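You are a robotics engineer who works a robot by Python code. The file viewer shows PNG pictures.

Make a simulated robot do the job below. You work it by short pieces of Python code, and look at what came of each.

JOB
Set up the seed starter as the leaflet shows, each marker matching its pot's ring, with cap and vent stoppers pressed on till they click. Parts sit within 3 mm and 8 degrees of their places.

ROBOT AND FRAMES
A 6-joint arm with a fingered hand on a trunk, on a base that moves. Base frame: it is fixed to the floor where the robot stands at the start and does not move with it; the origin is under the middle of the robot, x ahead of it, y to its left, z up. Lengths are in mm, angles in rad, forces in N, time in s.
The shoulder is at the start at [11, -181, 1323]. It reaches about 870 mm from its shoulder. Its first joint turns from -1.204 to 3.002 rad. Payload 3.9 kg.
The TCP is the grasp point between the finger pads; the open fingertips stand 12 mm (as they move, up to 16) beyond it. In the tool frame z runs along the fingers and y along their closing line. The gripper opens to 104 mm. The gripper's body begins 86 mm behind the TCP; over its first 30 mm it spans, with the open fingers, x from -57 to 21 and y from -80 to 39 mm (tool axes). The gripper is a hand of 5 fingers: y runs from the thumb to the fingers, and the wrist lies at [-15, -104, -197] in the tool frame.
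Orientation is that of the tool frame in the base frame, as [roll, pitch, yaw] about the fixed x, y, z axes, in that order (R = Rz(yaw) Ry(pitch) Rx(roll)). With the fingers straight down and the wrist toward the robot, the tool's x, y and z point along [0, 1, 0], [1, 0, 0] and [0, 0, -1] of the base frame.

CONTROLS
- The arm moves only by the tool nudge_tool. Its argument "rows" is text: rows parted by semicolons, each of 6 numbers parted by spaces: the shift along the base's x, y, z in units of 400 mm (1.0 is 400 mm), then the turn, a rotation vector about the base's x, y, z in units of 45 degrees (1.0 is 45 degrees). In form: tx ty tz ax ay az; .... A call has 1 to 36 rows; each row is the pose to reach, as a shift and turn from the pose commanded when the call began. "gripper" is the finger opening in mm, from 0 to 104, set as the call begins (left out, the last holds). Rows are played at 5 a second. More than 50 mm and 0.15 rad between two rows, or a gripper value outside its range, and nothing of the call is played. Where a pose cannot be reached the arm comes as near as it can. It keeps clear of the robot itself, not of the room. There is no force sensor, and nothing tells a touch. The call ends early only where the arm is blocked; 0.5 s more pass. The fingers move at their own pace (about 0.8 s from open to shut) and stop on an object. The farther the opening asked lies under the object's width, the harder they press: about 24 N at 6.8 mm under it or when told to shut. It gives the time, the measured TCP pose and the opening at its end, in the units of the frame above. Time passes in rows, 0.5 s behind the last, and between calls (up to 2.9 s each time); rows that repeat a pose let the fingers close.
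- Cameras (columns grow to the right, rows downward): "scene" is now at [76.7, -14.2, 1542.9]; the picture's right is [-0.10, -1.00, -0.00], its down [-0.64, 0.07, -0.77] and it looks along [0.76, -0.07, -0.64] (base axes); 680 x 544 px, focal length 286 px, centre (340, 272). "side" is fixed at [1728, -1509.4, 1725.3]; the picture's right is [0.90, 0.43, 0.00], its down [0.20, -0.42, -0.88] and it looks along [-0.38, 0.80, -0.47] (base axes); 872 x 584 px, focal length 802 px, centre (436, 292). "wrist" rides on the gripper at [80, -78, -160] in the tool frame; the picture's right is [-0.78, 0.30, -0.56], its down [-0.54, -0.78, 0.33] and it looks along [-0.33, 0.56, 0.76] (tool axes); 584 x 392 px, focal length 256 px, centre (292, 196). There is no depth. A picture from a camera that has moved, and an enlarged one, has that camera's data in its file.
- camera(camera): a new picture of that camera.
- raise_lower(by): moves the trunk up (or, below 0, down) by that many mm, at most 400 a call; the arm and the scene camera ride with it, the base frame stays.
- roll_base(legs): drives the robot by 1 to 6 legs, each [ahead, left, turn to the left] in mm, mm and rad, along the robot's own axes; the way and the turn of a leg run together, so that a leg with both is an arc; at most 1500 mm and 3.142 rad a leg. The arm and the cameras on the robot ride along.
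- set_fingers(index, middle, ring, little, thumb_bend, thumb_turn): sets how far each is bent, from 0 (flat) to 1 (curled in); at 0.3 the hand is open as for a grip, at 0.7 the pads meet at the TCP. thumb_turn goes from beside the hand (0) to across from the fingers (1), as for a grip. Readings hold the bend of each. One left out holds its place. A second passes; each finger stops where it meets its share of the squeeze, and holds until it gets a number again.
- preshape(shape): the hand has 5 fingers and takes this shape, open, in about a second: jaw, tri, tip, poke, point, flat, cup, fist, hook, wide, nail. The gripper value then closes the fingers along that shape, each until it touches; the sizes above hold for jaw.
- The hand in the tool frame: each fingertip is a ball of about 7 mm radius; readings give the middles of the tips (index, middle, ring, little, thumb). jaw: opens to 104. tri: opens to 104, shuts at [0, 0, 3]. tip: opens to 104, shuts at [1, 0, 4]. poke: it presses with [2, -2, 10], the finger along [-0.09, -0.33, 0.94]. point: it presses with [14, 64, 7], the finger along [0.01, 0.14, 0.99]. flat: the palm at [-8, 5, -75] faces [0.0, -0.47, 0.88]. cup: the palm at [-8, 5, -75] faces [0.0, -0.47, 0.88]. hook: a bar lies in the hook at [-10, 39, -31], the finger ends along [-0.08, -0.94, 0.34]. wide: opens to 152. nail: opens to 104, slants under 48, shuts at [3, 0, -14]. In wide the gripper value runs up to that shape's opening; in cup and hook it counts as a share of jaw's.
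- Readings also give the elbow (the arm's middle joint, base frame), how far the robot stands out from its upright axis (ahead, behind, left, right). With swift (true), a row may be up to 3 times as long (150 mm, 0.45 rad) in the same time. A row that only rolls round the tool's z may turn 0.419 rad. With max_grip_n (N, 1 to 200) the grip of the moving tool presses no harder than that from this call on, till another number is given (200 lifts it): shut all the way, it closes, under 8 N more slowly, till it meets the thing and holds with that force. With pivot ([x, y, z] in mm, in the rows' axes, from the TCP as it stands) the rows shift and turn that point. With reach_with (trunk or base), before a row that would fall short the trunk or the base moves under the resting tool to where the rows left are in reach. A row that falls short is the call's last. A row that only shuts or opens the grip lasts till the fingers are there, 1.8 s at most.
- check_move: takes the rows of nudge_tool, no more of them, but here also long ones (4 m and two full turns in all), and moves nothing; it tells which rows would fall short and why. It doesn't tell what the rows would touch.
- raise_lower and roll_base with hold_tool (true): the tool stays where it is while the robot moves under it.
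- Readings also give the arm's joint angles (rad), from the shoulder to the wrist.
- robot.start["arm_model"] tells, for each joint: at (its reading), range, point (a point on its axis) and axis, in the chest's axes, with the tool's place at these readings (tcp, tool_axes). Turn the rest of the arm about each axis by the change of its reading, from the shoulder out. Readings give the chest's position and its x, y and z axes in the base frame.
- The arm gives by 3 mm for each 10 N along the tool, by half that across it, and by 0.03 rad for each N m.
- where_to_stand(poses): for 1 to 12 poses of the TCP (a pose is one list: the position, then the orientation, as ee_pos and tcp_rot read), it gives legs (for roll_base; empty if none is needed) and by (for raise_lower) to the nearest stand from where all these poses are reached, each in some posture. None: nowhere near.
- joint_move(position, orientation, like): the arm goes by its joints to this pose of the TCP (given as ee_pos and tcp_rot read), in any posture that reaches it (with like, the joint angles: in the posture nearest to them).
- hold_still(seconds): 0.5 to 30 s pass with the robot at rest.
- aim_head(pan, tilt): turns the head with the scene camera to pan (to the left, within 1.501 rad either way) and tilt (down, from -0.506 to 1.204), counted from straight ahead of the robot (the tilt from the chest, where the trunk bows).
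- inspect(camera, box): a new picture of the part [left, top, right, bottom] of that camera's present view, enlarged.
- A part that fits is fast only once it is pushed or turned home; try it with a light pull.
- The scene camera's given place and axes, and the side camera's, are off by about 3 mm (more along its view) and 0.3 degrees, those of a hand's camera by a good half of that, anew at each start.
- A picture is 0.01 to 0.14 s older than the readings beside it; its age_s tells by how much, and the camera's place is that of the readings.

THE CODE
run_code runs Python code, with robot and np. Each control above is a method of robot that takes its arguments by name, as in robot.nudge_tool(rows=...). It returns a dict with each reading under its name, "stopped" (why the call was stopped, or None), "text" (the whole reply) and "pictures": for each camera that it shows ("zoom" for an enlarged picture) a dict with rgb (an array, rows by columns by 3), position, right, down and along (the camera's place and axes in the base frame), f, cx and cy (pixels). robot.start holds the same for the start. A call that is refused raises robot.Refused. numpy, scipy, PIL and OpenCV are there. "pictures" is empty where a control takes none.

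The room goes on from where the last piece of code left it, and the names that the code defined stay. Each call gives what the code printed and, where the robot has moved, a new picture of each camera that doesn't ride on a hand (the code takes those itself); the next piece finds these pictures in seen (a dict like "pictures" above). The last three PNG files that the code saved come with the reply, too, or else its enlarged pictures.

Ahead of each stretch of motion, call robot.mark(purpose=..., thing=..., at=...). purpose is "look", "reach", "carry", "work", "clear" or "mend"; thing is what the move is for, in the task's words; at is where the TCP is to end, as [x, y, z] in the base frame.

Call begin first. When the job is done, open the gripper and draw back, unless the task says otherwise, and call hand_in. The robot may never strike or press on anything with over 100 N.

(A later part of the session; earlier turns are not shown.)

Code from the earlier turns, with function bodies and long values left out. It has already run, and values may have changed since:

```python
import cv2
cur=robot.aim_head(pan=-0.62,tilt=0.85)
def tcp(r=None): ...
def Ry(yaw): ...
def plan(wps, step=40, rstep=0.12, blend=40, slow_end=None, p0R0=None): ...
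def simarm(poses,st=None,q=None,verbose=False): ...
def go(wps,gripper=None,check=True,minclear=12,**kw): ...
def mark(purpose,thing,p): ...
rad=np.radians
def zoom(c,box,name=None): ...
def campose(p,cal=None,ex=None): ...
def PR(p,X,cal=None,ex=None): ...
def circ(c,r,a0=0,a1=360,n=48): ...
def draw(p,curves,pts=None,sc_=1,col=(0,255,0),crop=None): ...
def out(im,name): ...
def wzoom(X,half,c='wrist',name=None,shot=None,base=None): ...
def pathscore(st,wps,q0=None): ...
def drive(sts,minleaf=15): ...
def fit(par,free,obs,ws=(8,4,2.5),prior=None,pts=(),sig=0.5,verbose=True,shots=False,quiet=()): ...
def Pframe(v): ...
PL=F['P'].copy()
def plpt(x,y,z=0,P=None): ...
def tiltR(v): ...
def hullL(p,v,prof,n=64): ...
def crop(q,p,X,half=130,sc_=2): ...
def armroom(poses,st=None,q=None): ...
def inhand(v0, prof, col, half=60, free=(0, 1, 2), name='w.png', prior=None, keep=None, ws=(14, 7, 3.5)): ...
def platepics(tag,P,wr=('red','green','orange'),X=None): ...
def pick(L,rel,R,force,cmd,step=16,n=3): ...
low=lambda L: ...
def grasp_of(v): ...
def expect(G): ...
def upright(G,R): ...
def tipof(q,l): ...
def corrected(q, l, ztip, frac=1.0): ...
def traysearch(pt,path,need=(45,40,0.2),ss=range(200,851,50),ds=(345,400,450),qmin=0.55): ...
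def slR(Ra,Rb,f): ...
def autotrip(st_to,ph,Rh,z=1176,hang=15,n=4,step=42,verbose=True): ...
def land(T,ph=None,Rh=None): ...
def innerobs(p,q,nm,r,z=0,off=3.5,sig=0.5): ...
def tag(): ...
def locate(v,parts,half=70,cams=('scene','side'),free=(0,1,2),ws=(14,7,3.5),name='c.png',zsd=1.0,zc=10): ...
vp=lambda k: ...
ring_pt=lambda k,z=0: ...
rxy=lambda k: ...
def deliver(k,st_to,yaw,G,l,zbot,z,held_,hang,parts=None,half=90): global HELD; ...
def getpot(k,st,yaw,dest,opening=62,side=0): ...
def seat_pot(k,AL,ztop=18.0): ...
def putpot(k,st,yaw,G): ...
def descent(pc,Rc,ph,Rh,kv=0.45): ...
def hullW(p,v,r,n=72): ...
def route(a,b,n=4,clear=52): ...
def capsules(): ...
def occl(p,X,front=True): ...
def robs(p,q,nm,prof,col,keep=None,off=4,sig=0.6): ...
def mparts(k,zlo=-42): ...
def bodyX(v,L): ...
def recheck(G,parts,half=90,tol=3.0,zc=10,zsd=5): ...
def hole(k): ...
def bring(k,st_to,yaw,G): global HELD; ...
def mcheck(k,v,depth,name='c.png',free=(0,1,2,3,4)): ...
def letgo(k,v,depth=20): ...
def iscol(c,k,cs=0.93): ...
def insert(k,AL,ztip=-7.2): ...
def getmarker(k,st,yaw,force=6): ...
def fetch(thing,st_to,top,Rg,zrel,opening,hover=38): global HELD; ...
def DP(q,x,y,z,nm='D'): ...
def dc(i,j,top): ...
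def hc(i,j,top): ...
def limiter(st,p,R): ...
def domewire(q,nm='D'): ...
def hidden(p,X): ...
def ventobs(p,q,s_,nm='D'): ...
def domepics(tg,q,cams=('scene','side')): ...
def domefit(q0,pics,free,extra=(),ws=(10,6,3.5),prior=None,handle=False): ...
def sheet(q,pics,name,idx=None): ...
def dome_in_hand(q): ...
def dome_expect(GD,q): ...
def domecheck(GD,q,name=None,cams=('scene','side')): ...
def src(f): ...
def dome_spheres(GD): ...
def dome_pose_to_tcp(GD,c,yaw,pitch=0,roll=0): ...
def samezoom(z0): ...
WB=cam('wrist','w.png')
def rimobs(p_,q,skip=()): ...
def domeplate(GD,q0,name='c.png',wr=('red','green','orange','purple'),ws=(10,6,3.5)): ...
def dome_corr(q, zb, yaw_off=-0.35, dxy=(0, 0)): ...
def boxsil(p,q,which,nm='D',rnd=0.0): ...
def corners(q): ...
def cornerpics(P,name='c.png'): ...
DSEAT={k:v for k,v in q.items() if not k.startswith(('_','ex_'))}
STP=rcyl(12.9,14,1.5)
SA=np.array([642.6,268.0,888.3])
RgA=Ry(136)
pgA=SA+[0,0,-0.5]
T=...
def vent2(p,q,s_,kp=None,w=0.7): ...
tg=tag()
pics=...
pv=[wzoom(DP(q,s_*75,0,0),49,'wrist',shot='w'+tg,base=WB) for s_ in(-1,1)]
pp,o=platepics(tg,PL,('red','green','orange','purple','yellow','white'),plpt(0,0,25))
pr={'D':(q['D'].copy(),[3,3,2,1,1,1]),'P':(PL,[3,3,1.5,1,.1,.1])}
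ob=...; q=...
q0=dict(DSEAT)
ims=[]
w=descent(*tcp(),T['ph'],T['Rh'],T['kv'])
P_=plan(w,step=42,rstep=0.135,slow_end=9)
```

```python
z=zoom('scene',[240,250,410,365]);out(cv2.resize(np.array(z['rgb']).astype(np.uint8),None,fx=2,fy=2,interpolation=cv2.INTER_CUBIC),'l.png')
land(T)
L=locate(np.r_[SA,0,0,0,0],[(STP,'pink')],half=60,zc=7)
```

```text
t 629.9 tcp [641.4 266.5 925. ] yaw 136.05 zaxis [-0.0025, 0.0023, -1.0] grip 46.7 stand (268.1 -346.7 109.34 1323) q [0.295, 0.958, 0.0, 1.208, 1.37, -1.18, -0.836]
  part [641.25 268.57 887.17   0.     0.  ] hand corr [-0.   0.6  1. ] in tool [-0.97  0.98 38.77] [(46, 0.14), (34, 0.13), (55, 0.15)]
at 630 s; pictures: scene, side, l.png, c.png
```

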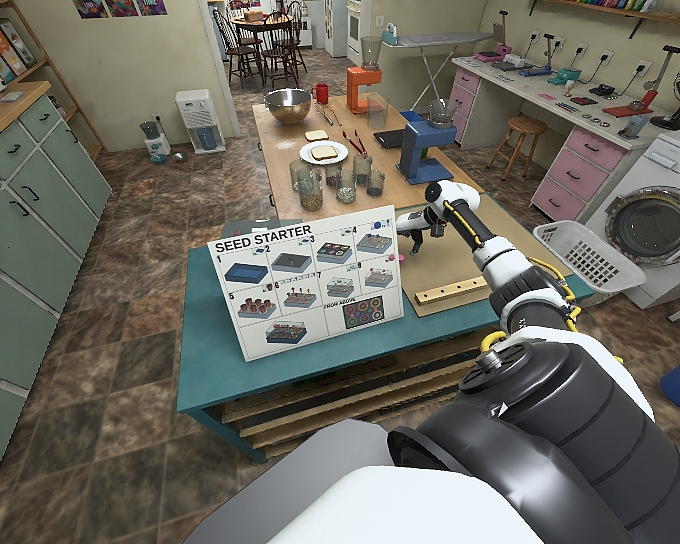

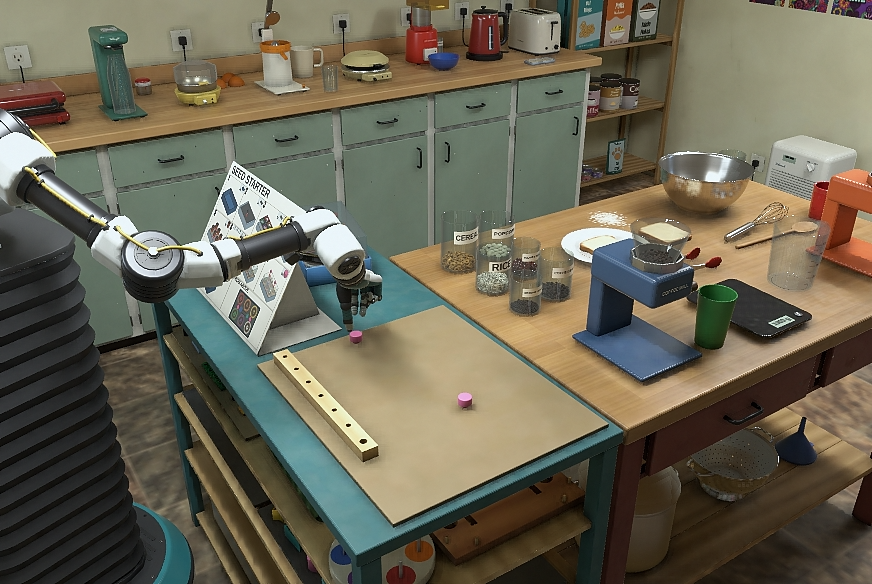

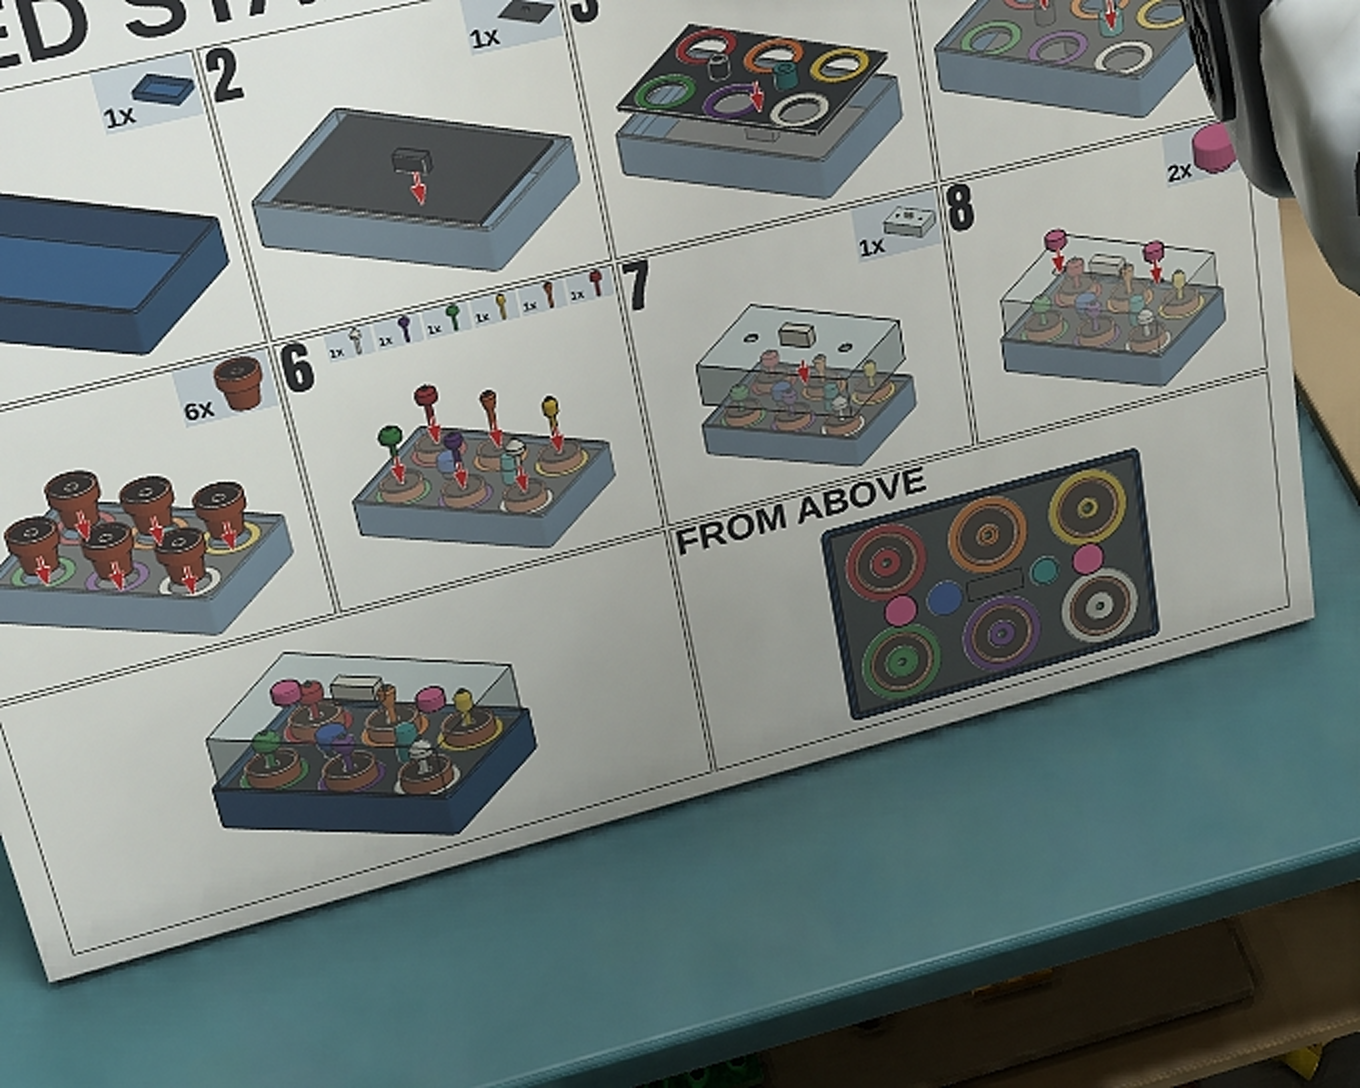

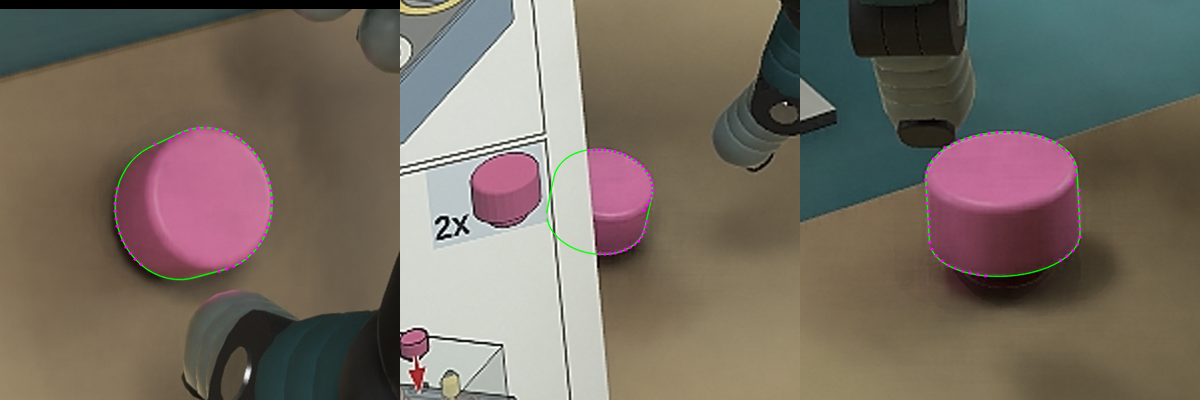

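```python
pick(L,(2.0,0,-1.2),RgA,9,10)
q=inhand(np.r_[tcp()[0]+tcp()[1]@[2,0,-1.2],0,0,0,0],STP,'pink',half=55,free=(0,1,2,3,4),prior={'o':(np.r_[tcp()[0]+tcp()[1]@[2,0,-1.2],0,0,0,0],[5,5,2,3,3,1,1])})
L2=locate(q['o'],[(STP,'pink')],half=55,zc=7,free=(0,1,2,3,4),zsd=2)
```

```text
t 631.3 tcp [643.4 269.8 885.4] yaw 136.08 zaxis [0.0031, -0.0008, -1.0] grip 46.7 stand (268.1 -346.7 109.34 1323) q [0.36, 0.874, 0.0, 1.061, 1.309, -1.169, -0.951]
t 633.3 tcp [643.5 269.8 885.8] yaw 136.04 zaxis [0.0031, -0.0004, -1.0] grip 19.0 stand (268.1 -346.7 109.34 1323) q [0.36, 0.874, 0.0, 1.063, 1.309, -1.168, -0.949]
   tips [[8.8, 17.1, 3.5], [-8.6, 15.0, 3.9], [-0.8, -17.4, 2.6]] [0.62, 0.64, 1.0, 1.0, 0.62, 1.0]
  in hand [ 2.39  0.23 -0.7 ] tilt [ 0.6 -1.1] sd [0.11, 0.25, 0.33, 1.48, 1.06] [(42, 0.2)]
  part [641.73 268.58 886.78  -0.2   -1.72] hand corr [0.1 0.3 0.2] in tool [ 2.41  0.33 -0.78] [(43, 0.19), (25, 0.13), (23, 0.17)]
at 633 s; pictures: scene, side, w.png, c.png
```

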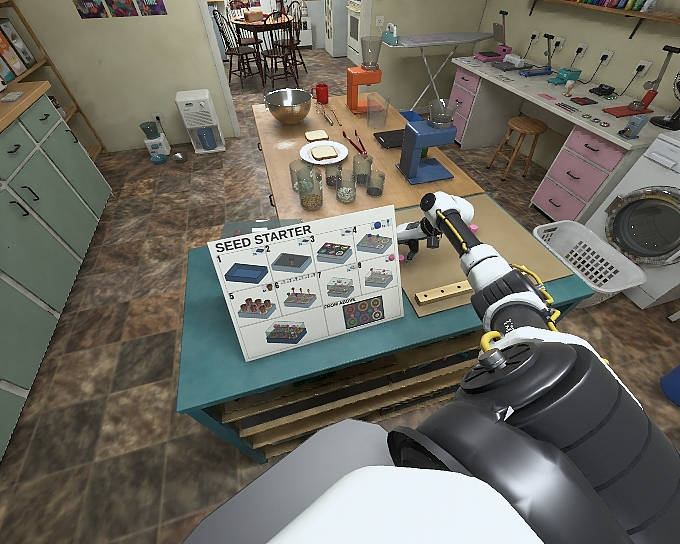

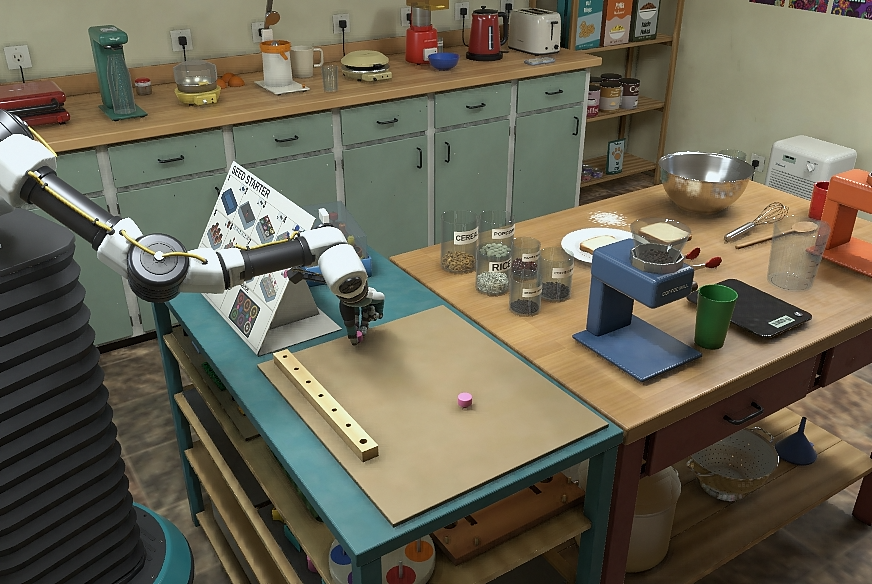

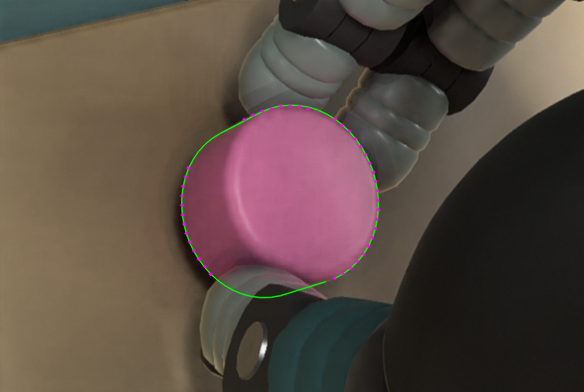

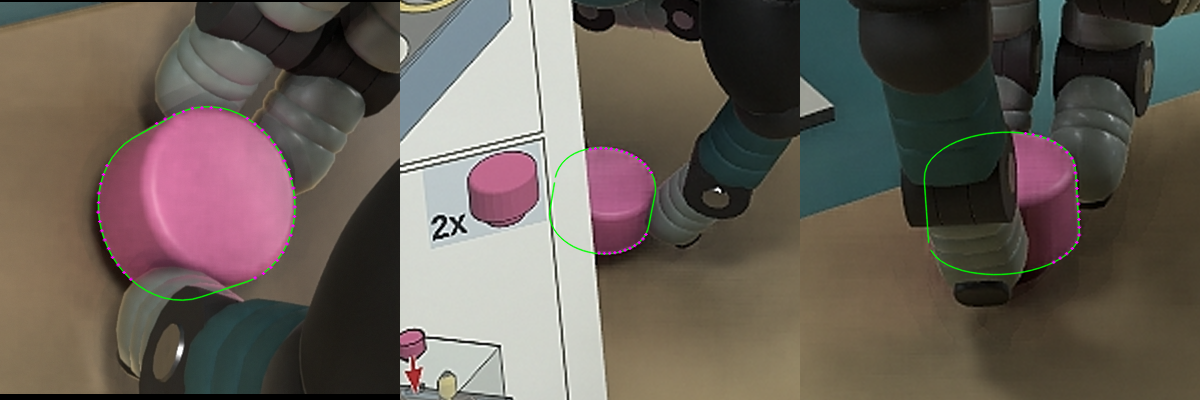

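```python
G=L2['_G'];G['ax']=(G['ax']+tcp()[1].T@np.array([0,0,1.]));G['ax']/=np.linalg.norm(G['ax'])
HELD=[[2,0,9,15]]
def ventpt(s_,z=0,D=None): return DP(dict(D=DSEAT['D'] if D is None else D),s_*75,0,z)
Rh=upright(G,Ry(35));ph=ventpt(-1,14+6+16)-Rh@G['rel']
for st in [(-150,-311,105),(-189,-289,103),(-170,-300,100)]:
    s4=(st[0],st[1],rad(st[2]),1323);print(st,pathscore(s4,[([ph[0],ph[1],z],Rh) for z in (1080,970)]))
T=autotrip((-160,-306,rad(104)),ph,Rh,z=1190,hang=22)
mark('carry','vent stopper',ph-[0,0,22])
assert T['ok'];go(T['wps'],step=T['step'],rstep=0.135)
G1=recheck(G,[(STP,'pink')],half=60,zc=7,zsd=2)
```

```text
(-150, -311, 105) [ 67.07 100.85   0.52   0.64]
(-189, -289, 103) [71.74 94.7   0.49  0.76]
(-170, -300, 100) [ 72.75 103.02   0.52   0.55]
trip (0.25, 0.5, 0.45, 11, 10, [49.26, 140.57, 0.34], [51.0, 51.0, 188.0, 506.0], [53.15, 102.38, 0.31], 432) True
t 636.1 tcp [ 616.8  301.8 1190.2] yaw 88.31 zaxis [-0.0007, 0.0019, -1.0] grip 18.4 stand (268.1 -346.7 109.34 1323) q [0.679, 0.956, 0.0, 1.641, 0.737, -1.682, 0.333]
  in hand [2.4 0.5 0. ] was [ 2.4  0.3 -0.8] axis change 1.7 [41]
at 636 s; pictures: scene, side, h.png
```

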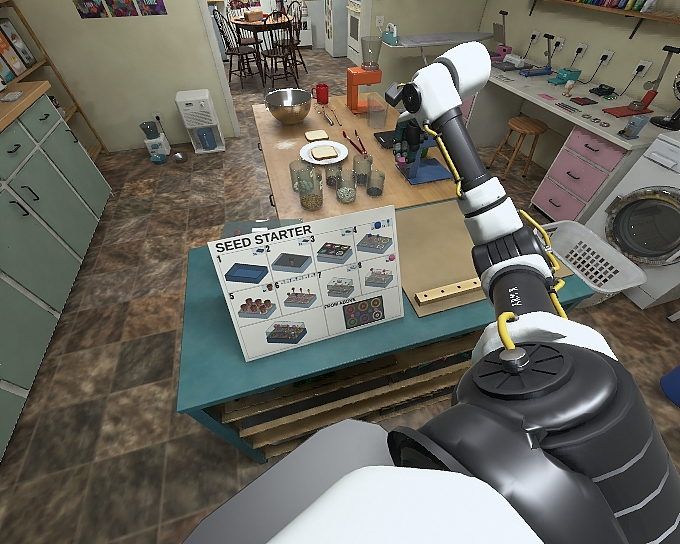

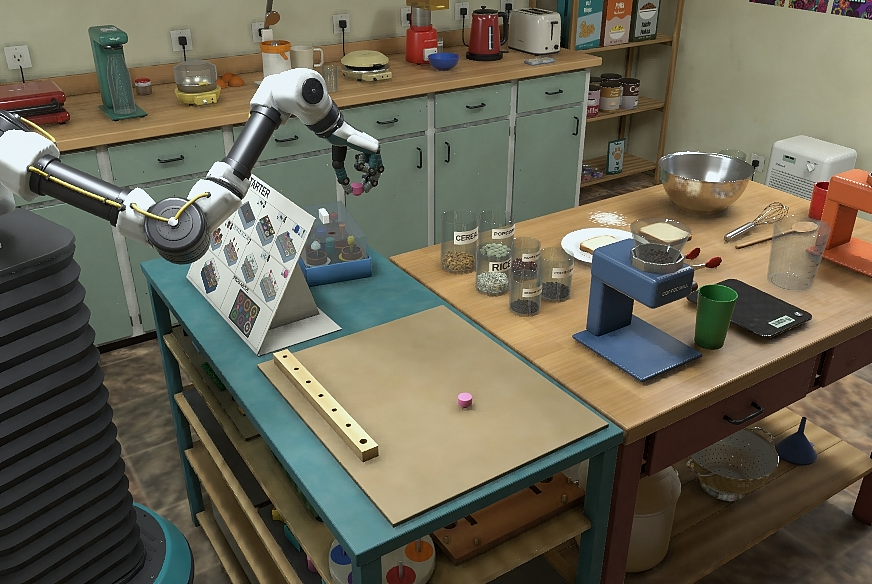

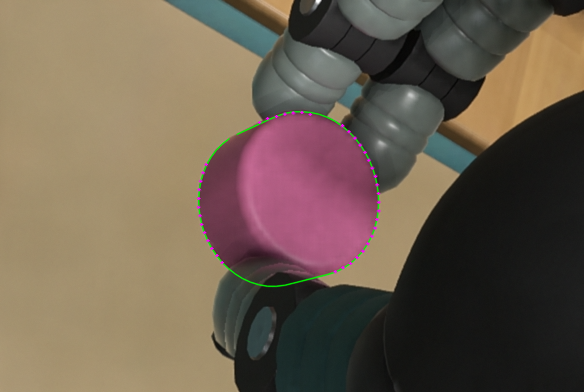

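```python
v=expect(G1);print(np.array(cur['fingertips'])[[0,1,4]],cur['bend'])
zs=[wzoom(v[:3]-[0,0,6],20,'side'),wzoom(v[:3]-[0,0,6],16,'scene')]
out(np.hstack([cv2.resize(np.array(z['rgb']).astype(np.uint8),None,fx=600/z['rgb'].shape[0],fy=600/z['rgb'].shape[0]) for z in zs]),'l.png')
L3=locate(v,[(STP,'pink')],half=55,zc=7,free=(0,1,2,3,4),zsd=2)
```

```text
[[  8.8  17.1   3.5]
 [ -7.5  15.4   4.5]
 [  0.3 -18.4   3.3]] [0.62, 0.64, 1.0, 1.0, 0.62, 1.0]
  part [ 613.58  301.45 1191.66    1.5    -1.1 ] hand corr [-0.7 -0.8  1.4] in tool [ 2.57  0.34 -0.11] [(44, 0.31), (35, 0.39), (29, 0.28)]
at 636 s; pictures: l.png, c.png
```

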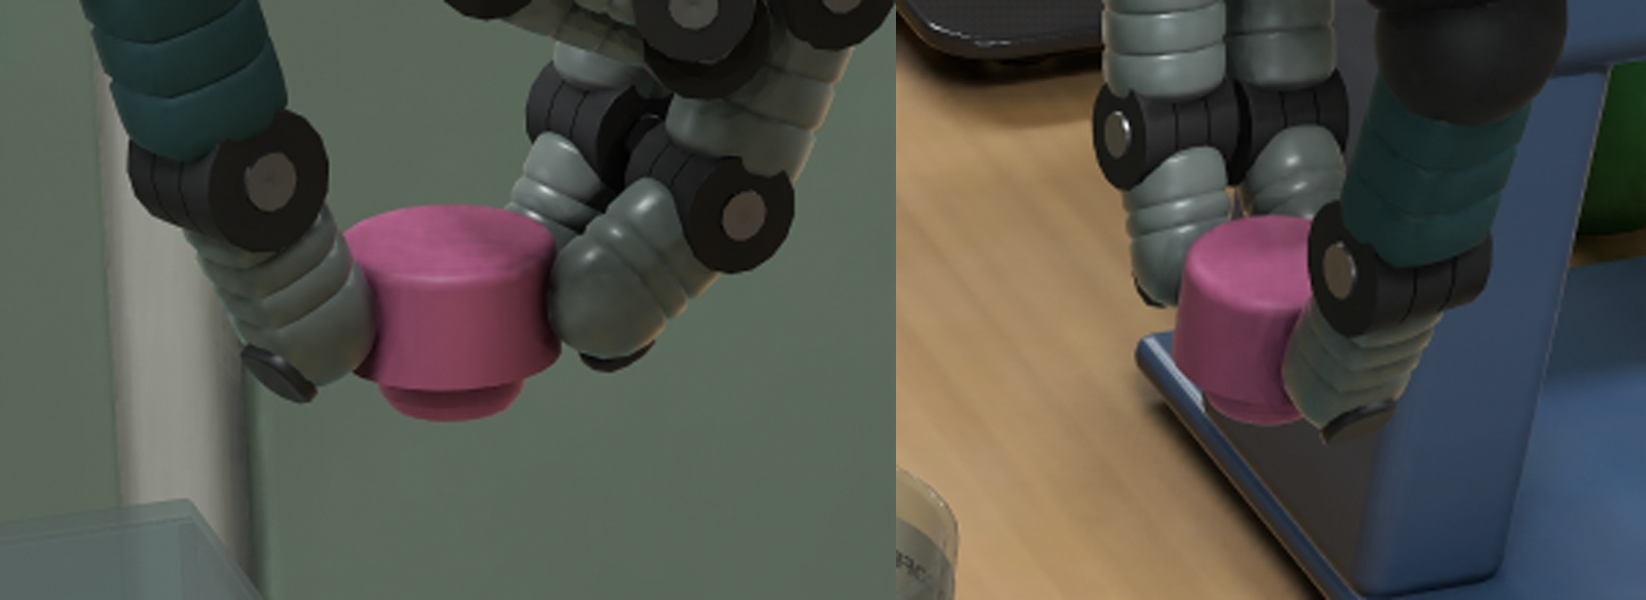

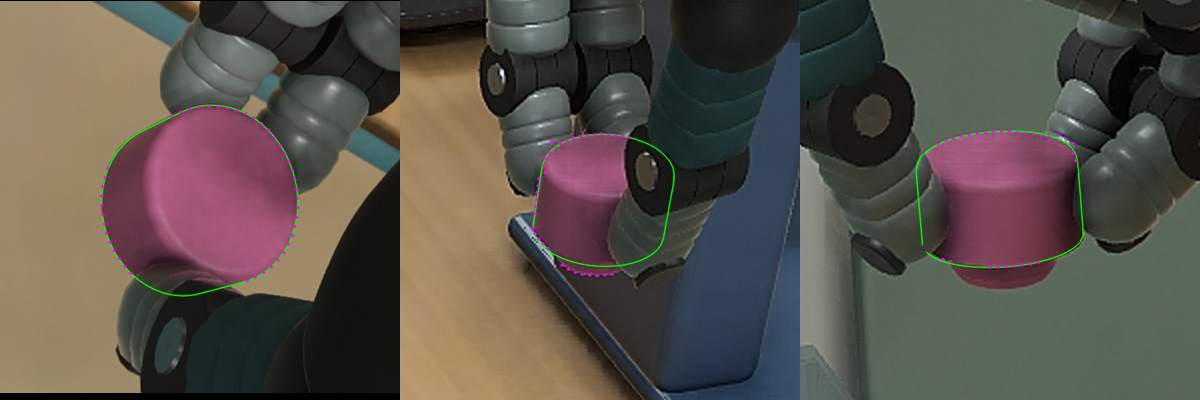

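```python
def ray(z,uv):
    o_,Rc=campose(z);d=Rc@np.array([(uv[0]-z['cx'])/z['f'],(uv[1]-z['cy'])/z['f'],1]);return o_,d/np.linalg.norm(d)
def tri2(rs):
    A=sum(np.eye(3)-np.outer(d,d) for o,d in rs);b=sum((np.eye(3)-np.outer(d,d))@o for o,d in rs);X=np.linalg.solve(A,b);return X,[np.linalg.norm(np.cross(X-o,d)).round(2) for o,d in rs]
s1,s2=600/584,600/544
top=tri2([ray(zs[0],(449/s1,241/s1)),ray(zs[1],((1262-896)/s2,262/s2))]);print(top)
nl=tri2([ray(zs[0],(283/s1,383/s1)),ray(zs[1],((1358-896)/s2,423/s2))]);print(nl)
p,R=tcp();print(R.T@(nl[0]-top[0]))
PEG=[(8.7,-14),(8.7,-18.3),(7.2,-19.8)]
v=np.r_[top[0],L3['o'][3:5],0,0]
ims=[cv2.resize(draw(z,[v[:3]+circ([0,0,h_],r_,0,359.9)@tiltR(v).T for r_,h_ in [(12.9,-1.5),(12.9,-14)]+PEG[1:]]),None,fx=600/z['rgb'].shape[0],fy=600/z['rgb'].shape[0]) for z in zs]
out(np.hstack(ims),'l.png')
```

```text
(array([ 611.52,  303.05, 1191.33]), [np.float64(0.26), np.float64(0.26)])
(array([ 616.24,  278.55, 1180.49]), [np.float64(0.4), np.float64(0.4)])
[ -5.45 -24.37  10.79]
at 636 s; pictures: l.png
```

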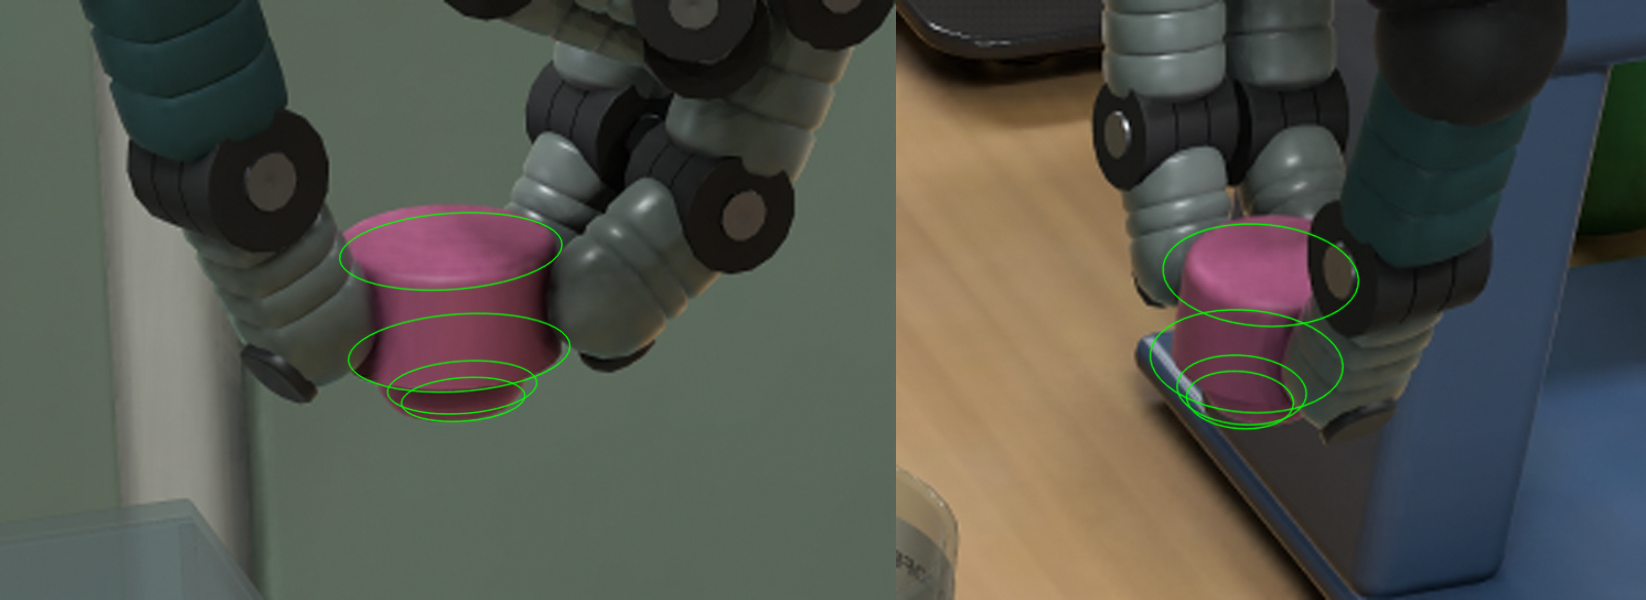

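```python
G=dict(rel=(G1['rel']+L3['_G']['rel'])/2,ax=np.array([0,0,-1.]))
print(G1['ax'],L3['_G']['ax'],L2['_G']['ax'])
drive(T['sts'])
G2=recheck(G,[(STP,'pink')],half=60,zc=7,zsd=2)
```

```text
[-0.   -0.02 -1.  ] [ 0.02 -0.02 -1.  ] [ 0.01  0.01 -1.  ]
t 640.3 tcp [ 245.6  305.4 1190.7] yaw 82.95 zaxis [-0.0034, 0.0038, -1.0] grip 19.4 stand (-161.0 -307.9 104.12 1322) q [0.674, 0.962, 0.0, 1.641, 0.744, -1.674, 0.339]
clear [ 51.  60. 188. 506.] None
  in hand [ 2.4  0.4 -0.7] was [ 2.5  0.4 -0. ] axis change 0.9 [34]
at 640 s; pictures: scene, side, h.png
```

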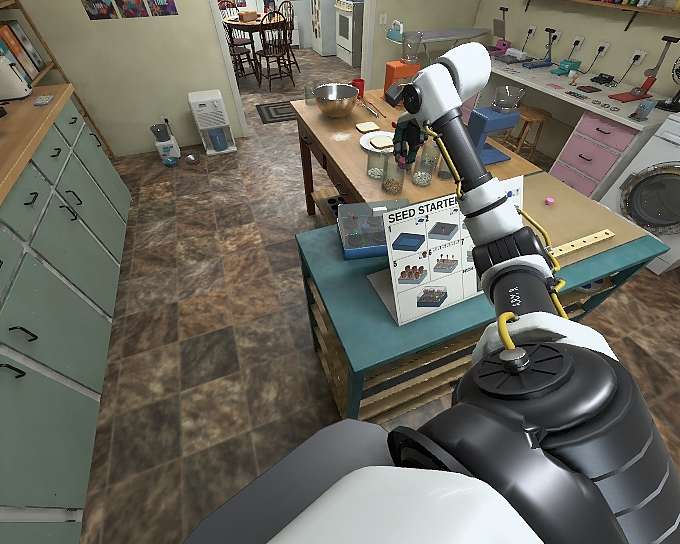

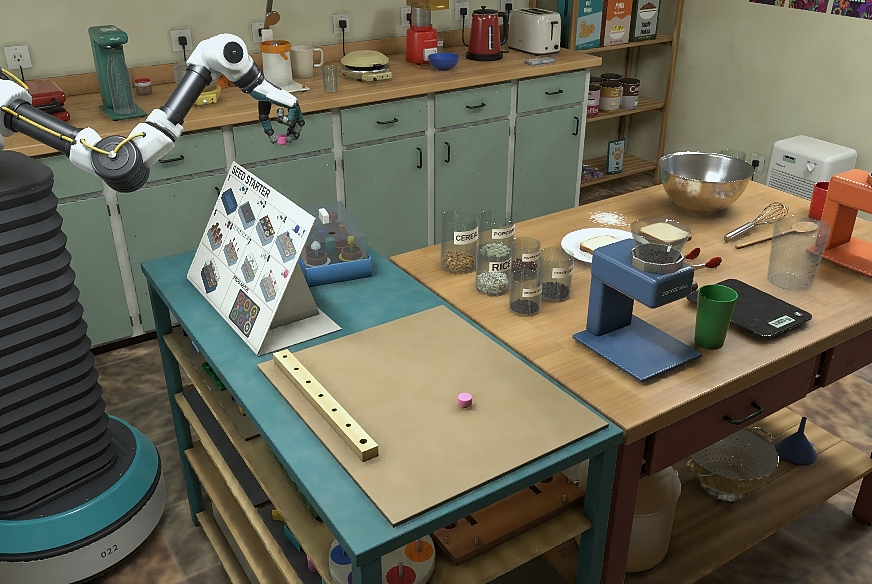

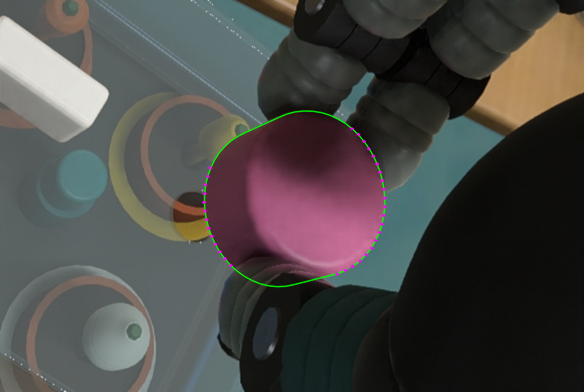

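```python
G=dict(rel=np.array([2.45,0.4,-0.4]),ax=np.array([0.005,-0.012,-1.]))
Rh=upright(G,Ry(35));ph=ventpt(-1,40)-Rh@G['rel']
land(T,ph,Rh)
def inpoly(p,v,prof,X,grow=3):
    hull=PR(p,bodyX(v,hullL(p,v,prof))).astype(np.float32);return np.array([cv2.pointPolygonTest(hull,(float(a),float(b)),True)>-grow for a,b in PR(p,X)])
STF=STP+[(8.7,-18.3),(7.2,-19.8)]
def ventalign(G,s_,name='c.png',v=None,ws=(9,5,3),fixD=False,tsd=1.5):
    tg=tag();v=expect(G) if v is None else np.array(v,float);q={k:np.array(x) for k,x in DSEAT.items()};q['o']=v.copy();X=ventpt(s_,0)
    mid=(X+v[:3])/2
    pw=wzoom(mid,62,'wrist',shot='w'+tg,base=WB);ps=wzoom(mid,57,'scene',shot='scene'+tg);pd=wzoom(mid,73,'side',shot='side'+tg)
    big=[wzoom(DP(q,*x),h_,'wrist',shot='w'+tg,base=WB) for x,h_ in(((s_*75,55,-10),130),((s_*75,-55,-10),130))]
    pics=[pw,ps,pd];pr={'D':(q['D'].copy(),[3,3,1,0.3,.1,.1]),'o':(v,[5,5,3,tsd,tsd,1,1])}
    for w_ in ws:
        ob=[robs(p_,q,'o',STP,'pink',keep=(None if p_ is pw else (lambda L:L[:,2]>-13.5))) for p_ in pics]
        for p_ in pics:
            fn=lambda q:Pframe(q['D'])[0]+circ([s_*75,0,0],q['vr'][0],0,360,32)@Pframe(q['D'])[1].T
            Xv=fn(q);k=~occl(p_,Xv,front=False)&~inpoly(p_,q['o'],STF,Xv)
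            if p_ is not pw:k&=~hidden(p_,Xv)
            ob.append((p_,fn,dict(mask=lambda m,k=k:k,thr=3,ws=0.8)))
        n1=len(ob)
        for p_ in big+[ps,pd]:ob+=boxsil(p_,q,'dd')
        for p_ in (ps,pd):ob+=[o_ for o_ in boxsil(p_,q,'hd')][:0]
        q=fit({k:x for k,x in q.items() if not k.startswith('_')},[('D',[0,1,2,3]),('o',[0,1,2,3,4])],ob,ws=(w_,),shots=True,verbose=False,prior=pr)
    e=q['o'][:3]-ventpt(s_,0,q['D']);q['_e']=e;q['_pics']=pics
    print('  D',q['D'][:4].round(2),'top-vent',e.round(2),'tilt',q['o'][3:5].round(1),'peg tip',tipof(q,19.8).round(2));print('  pts',q['_res'][:n1],[r_ for r_ in q['_res'][n1:] if r_[0]>3])
    if name:out(np.hstack([crop(q,pw,mid,190,1),crop(q,ps,mid,63,3)[:380],crop(q,pd,mid,63,3)[:380]] if False else [cv2.resize(i,(500,500)) for i in(crop(q,pw,mid,190,1),crop(q,ps,mid,63,4),crop(q,pd,mid,63,4))]),name)
    return q
q=ventalign(G,-1)
```

```text
t 643.1 tcp [ 173.7  407.3 1004.8] yaw 35.21 zaxis [-0.0116, -0.0016, -0.9999] grip 18.9 stand (-160.8 -308.0 104.12 1323) q [0.918, 0.319, 0.0, 0.798, -0.332, -1.368, 0.995]
  D [245.57 393.76 965.62 -12.05] top-vent [ 0.39  0.34 39.92] tilt [0.5 0.2] peg tip [ 0.33  0.51 20.12]
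  pts [(47, 0.27), (19, 0.38), (23, 0.14), (17, 0.82), (0, None), (22, 1.03)] [(21, 0.58), (18, 0.9), (7, 0.38), (21, 0.14), (13, 0.06), (4, 0.11), (17, 0.26), (27, 2.62), (17, 0.38)]
at 643 s; pictures: scene, side, c.png
```

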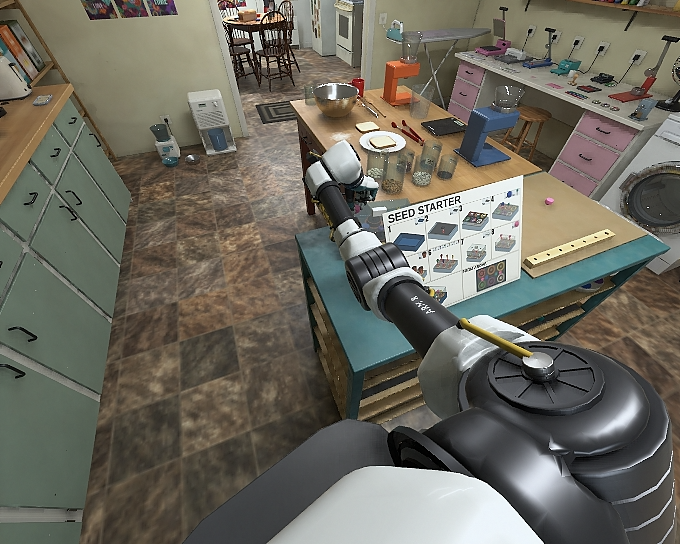

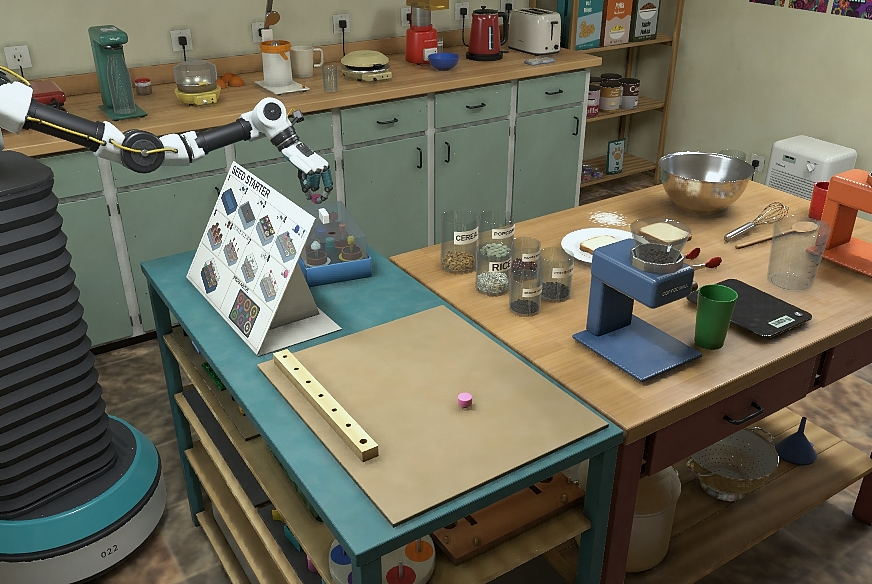

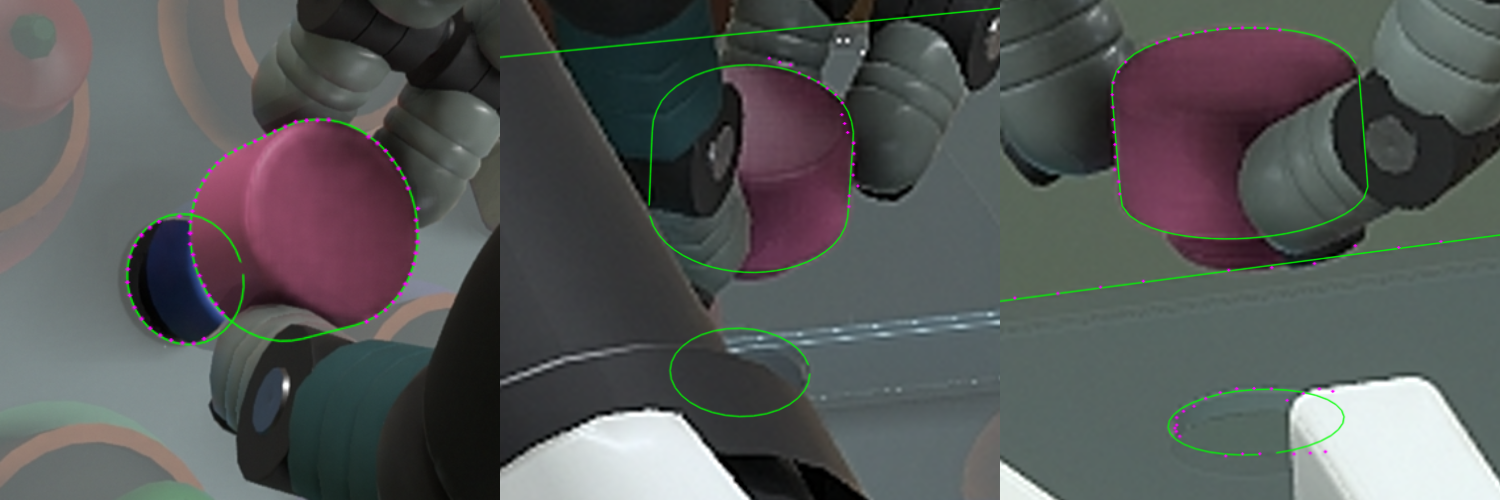

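```python
ph,Rh=corrected(q,19.8,1.5,frac=0.5);print(ph-tcp()[0])
go([(ph,Rh)],step=10,slow_end=3)
q=ventalign(G,-1)
```

```text
[ -0.36  -0.43 -18.6 ]
t 644.3 tcp [173.6 406.5 985.2] yaw 35.09 zaxis [-0.0094, -0.0104, -0.9999] grip 18.9 stand (-160.8 -308.0 104.12 1323) q [0.915, 0.312, 0.0, 0.744, -0.342, -1.325, 1.019]
  D [245.27 393.17 964.54 -11.97] top-vent [-0.16 -0.27 22.04] tilt [-0.   3.3] peg tip [-1.29 -0.27  2.27]
  pts [(50, 0.38), (20, 0.8), (23, 0.28), (0, None), (0, None), (12, 0.42)] [(17, 0.49), (21, 0.45), (7, 0.81), (21, 0.26), (10, 0.1), (4, 0.14), (27, 0.45), (20, 0.22)]
at 644 s; pictures: scene, side, c.png
```

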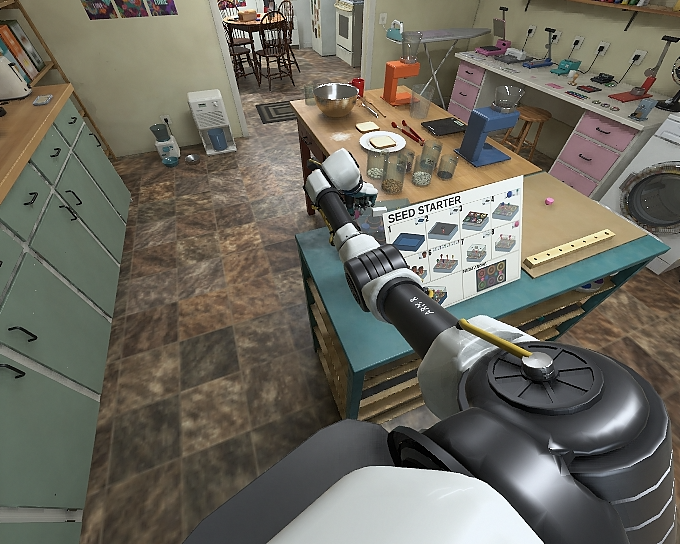

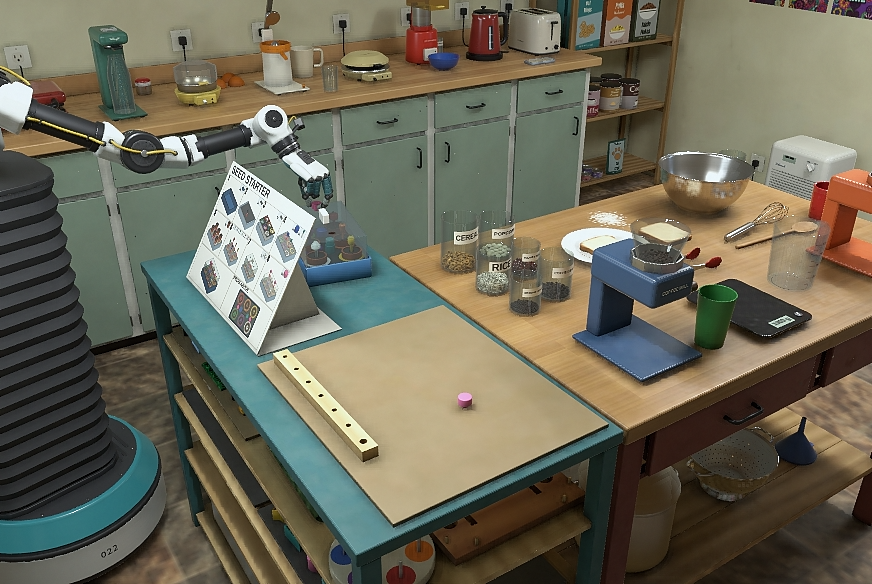

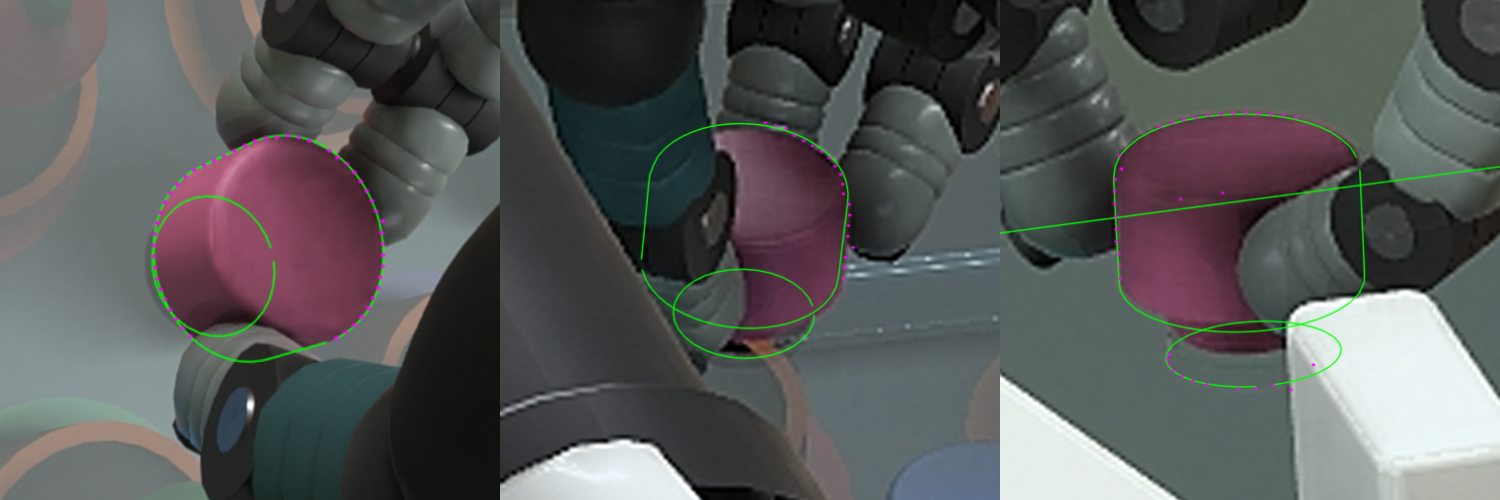

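```python
G3=recheck(G,[(STP,'pink')],half=60,zc=7,zsd=2)
_va=ventalign
def ventalign(G,s_,name='c.png',v=None,ws=(7,4.5,3),tsd=0.25,vent=('wrist',),dz=0):
    tg=tag();v=expect(G) if v is None else np.array(v,float);q={k:np.array(x) for k,x in DSEAT.items()};q['o']=v.copy();X=ventpt(s_,0)
    mid=(X+v[:3])/2
    pw=wzoom(mid,62,'wrist',shot='w'+tg,base=WB);ps=wzoom(mid,57,'scene',shot='scene'+tg);pd=wzoom(mid,73,'side',shot='side'+tg)
    big=[wzoom(DP(q,*x),h_,'wrist',shot='w'+tg,base=WB) for x,h_ in(((s_*75,55,-10),130),((s_*75,-55,-10),130))]
    pics=[pw,ps,pd];pr={'D':(q['D'].copy(),[3,3,1,0.3,.1,.1]),'o':(v,[5,5,3,tsd,tsd,1,1])}
    for w_ in ws:
        ob=[robs(p_,q,'o',STP,'pink',keep=(None if p_ is pw else (lambda L:L[:,2]>-13.5))) for p_ in pics]
        for p_ in pics:
            if p_['cam'] not in vent:continue
            fn=lambda q:Pframe(q['D'])[0]+circ([s_*75,0,0],q['vr'][0],0,360,32)@Pframe(q['D'])[1].T
            Xv=fn(q);k=~occl(p_,Xv,front=False)&~inpoly(p_,q['o'],STF,Xv,6)
            if p_ is not pw:k&=~hidden(p_,Xv)
            ob.append((p_,fn,dict(mask=lambda m,k=k:k,thr=3,ws=0.8)))
        n1=len(ob)
        for p_ in big+[ps,pd]:ob+=boxsil(p_,q,'dd')
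        q=fit({k:x for k,x in q.items() if not k.startswith('_')},[('D',[0,1,2,3]),('o',[0,1,2,3,4])],ob,ws=(w_,),shots=True,verbose=False,prior=pr)
    e=q['o'][:3]-ventpt(s_,0,q['D']);q['_e']=e;q['_pics']=pics
    print('  D',q['D'][:4].round(2),'top-vent',e.round(2),'tilt',q['o'][3:5].round(1),'peg tip',tipof(q,19.8).round(2));print('  pts',q['_res'][:n1],[r_ for r_ in q['_res'][n1:] if r_[0]>3])
    if name:
        raw=lambda p_,h_:np.array(p_['rgb']).astype(np.uint8)[tuple(slice(max(0,int(c_)-h_),int(c_)+h_) for c_ in PR(p_,mid)[::-1])]
        out(np.vstack([np.hstack([cv2.resize(i,(500,500)) for i in(crop(q,pw,mid,170,1),crop(q,ps,mid,63,4),crop(q,pd,mid,63,4))]),np.hstack([cv2.resize(i,(500,500),interpolation=cv2.INTER_CUBIC) for i in(raw(pw,170),raw(ps,63),raw(pd,63))])]),name)
    return q
q=ventalign(G,-1)
```

```text
in hand [ 2.4  0.7 -0.8] was [ 2.4  0.4 -0.4] axis change 1.1 [48]
  D [245.01 393.25 965.44 -11.89] top-vent [ 0.05 -0.25 20.82] tilt [-0.4 -0.2] peg tip [ 0.11 -0.39  1.02]
  pts [(49, 0.22), (19, 0.4), (22, 0.13), (0, None)] [(19, 0.48), (21, 0.6), (7, 0.54), (22, 0.27), (10, 0.05), (4, 0.04), (7, 0.35), (27, 2.22), (20, 0.31)]
at 644 s; pictures: h.png, c.png
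```

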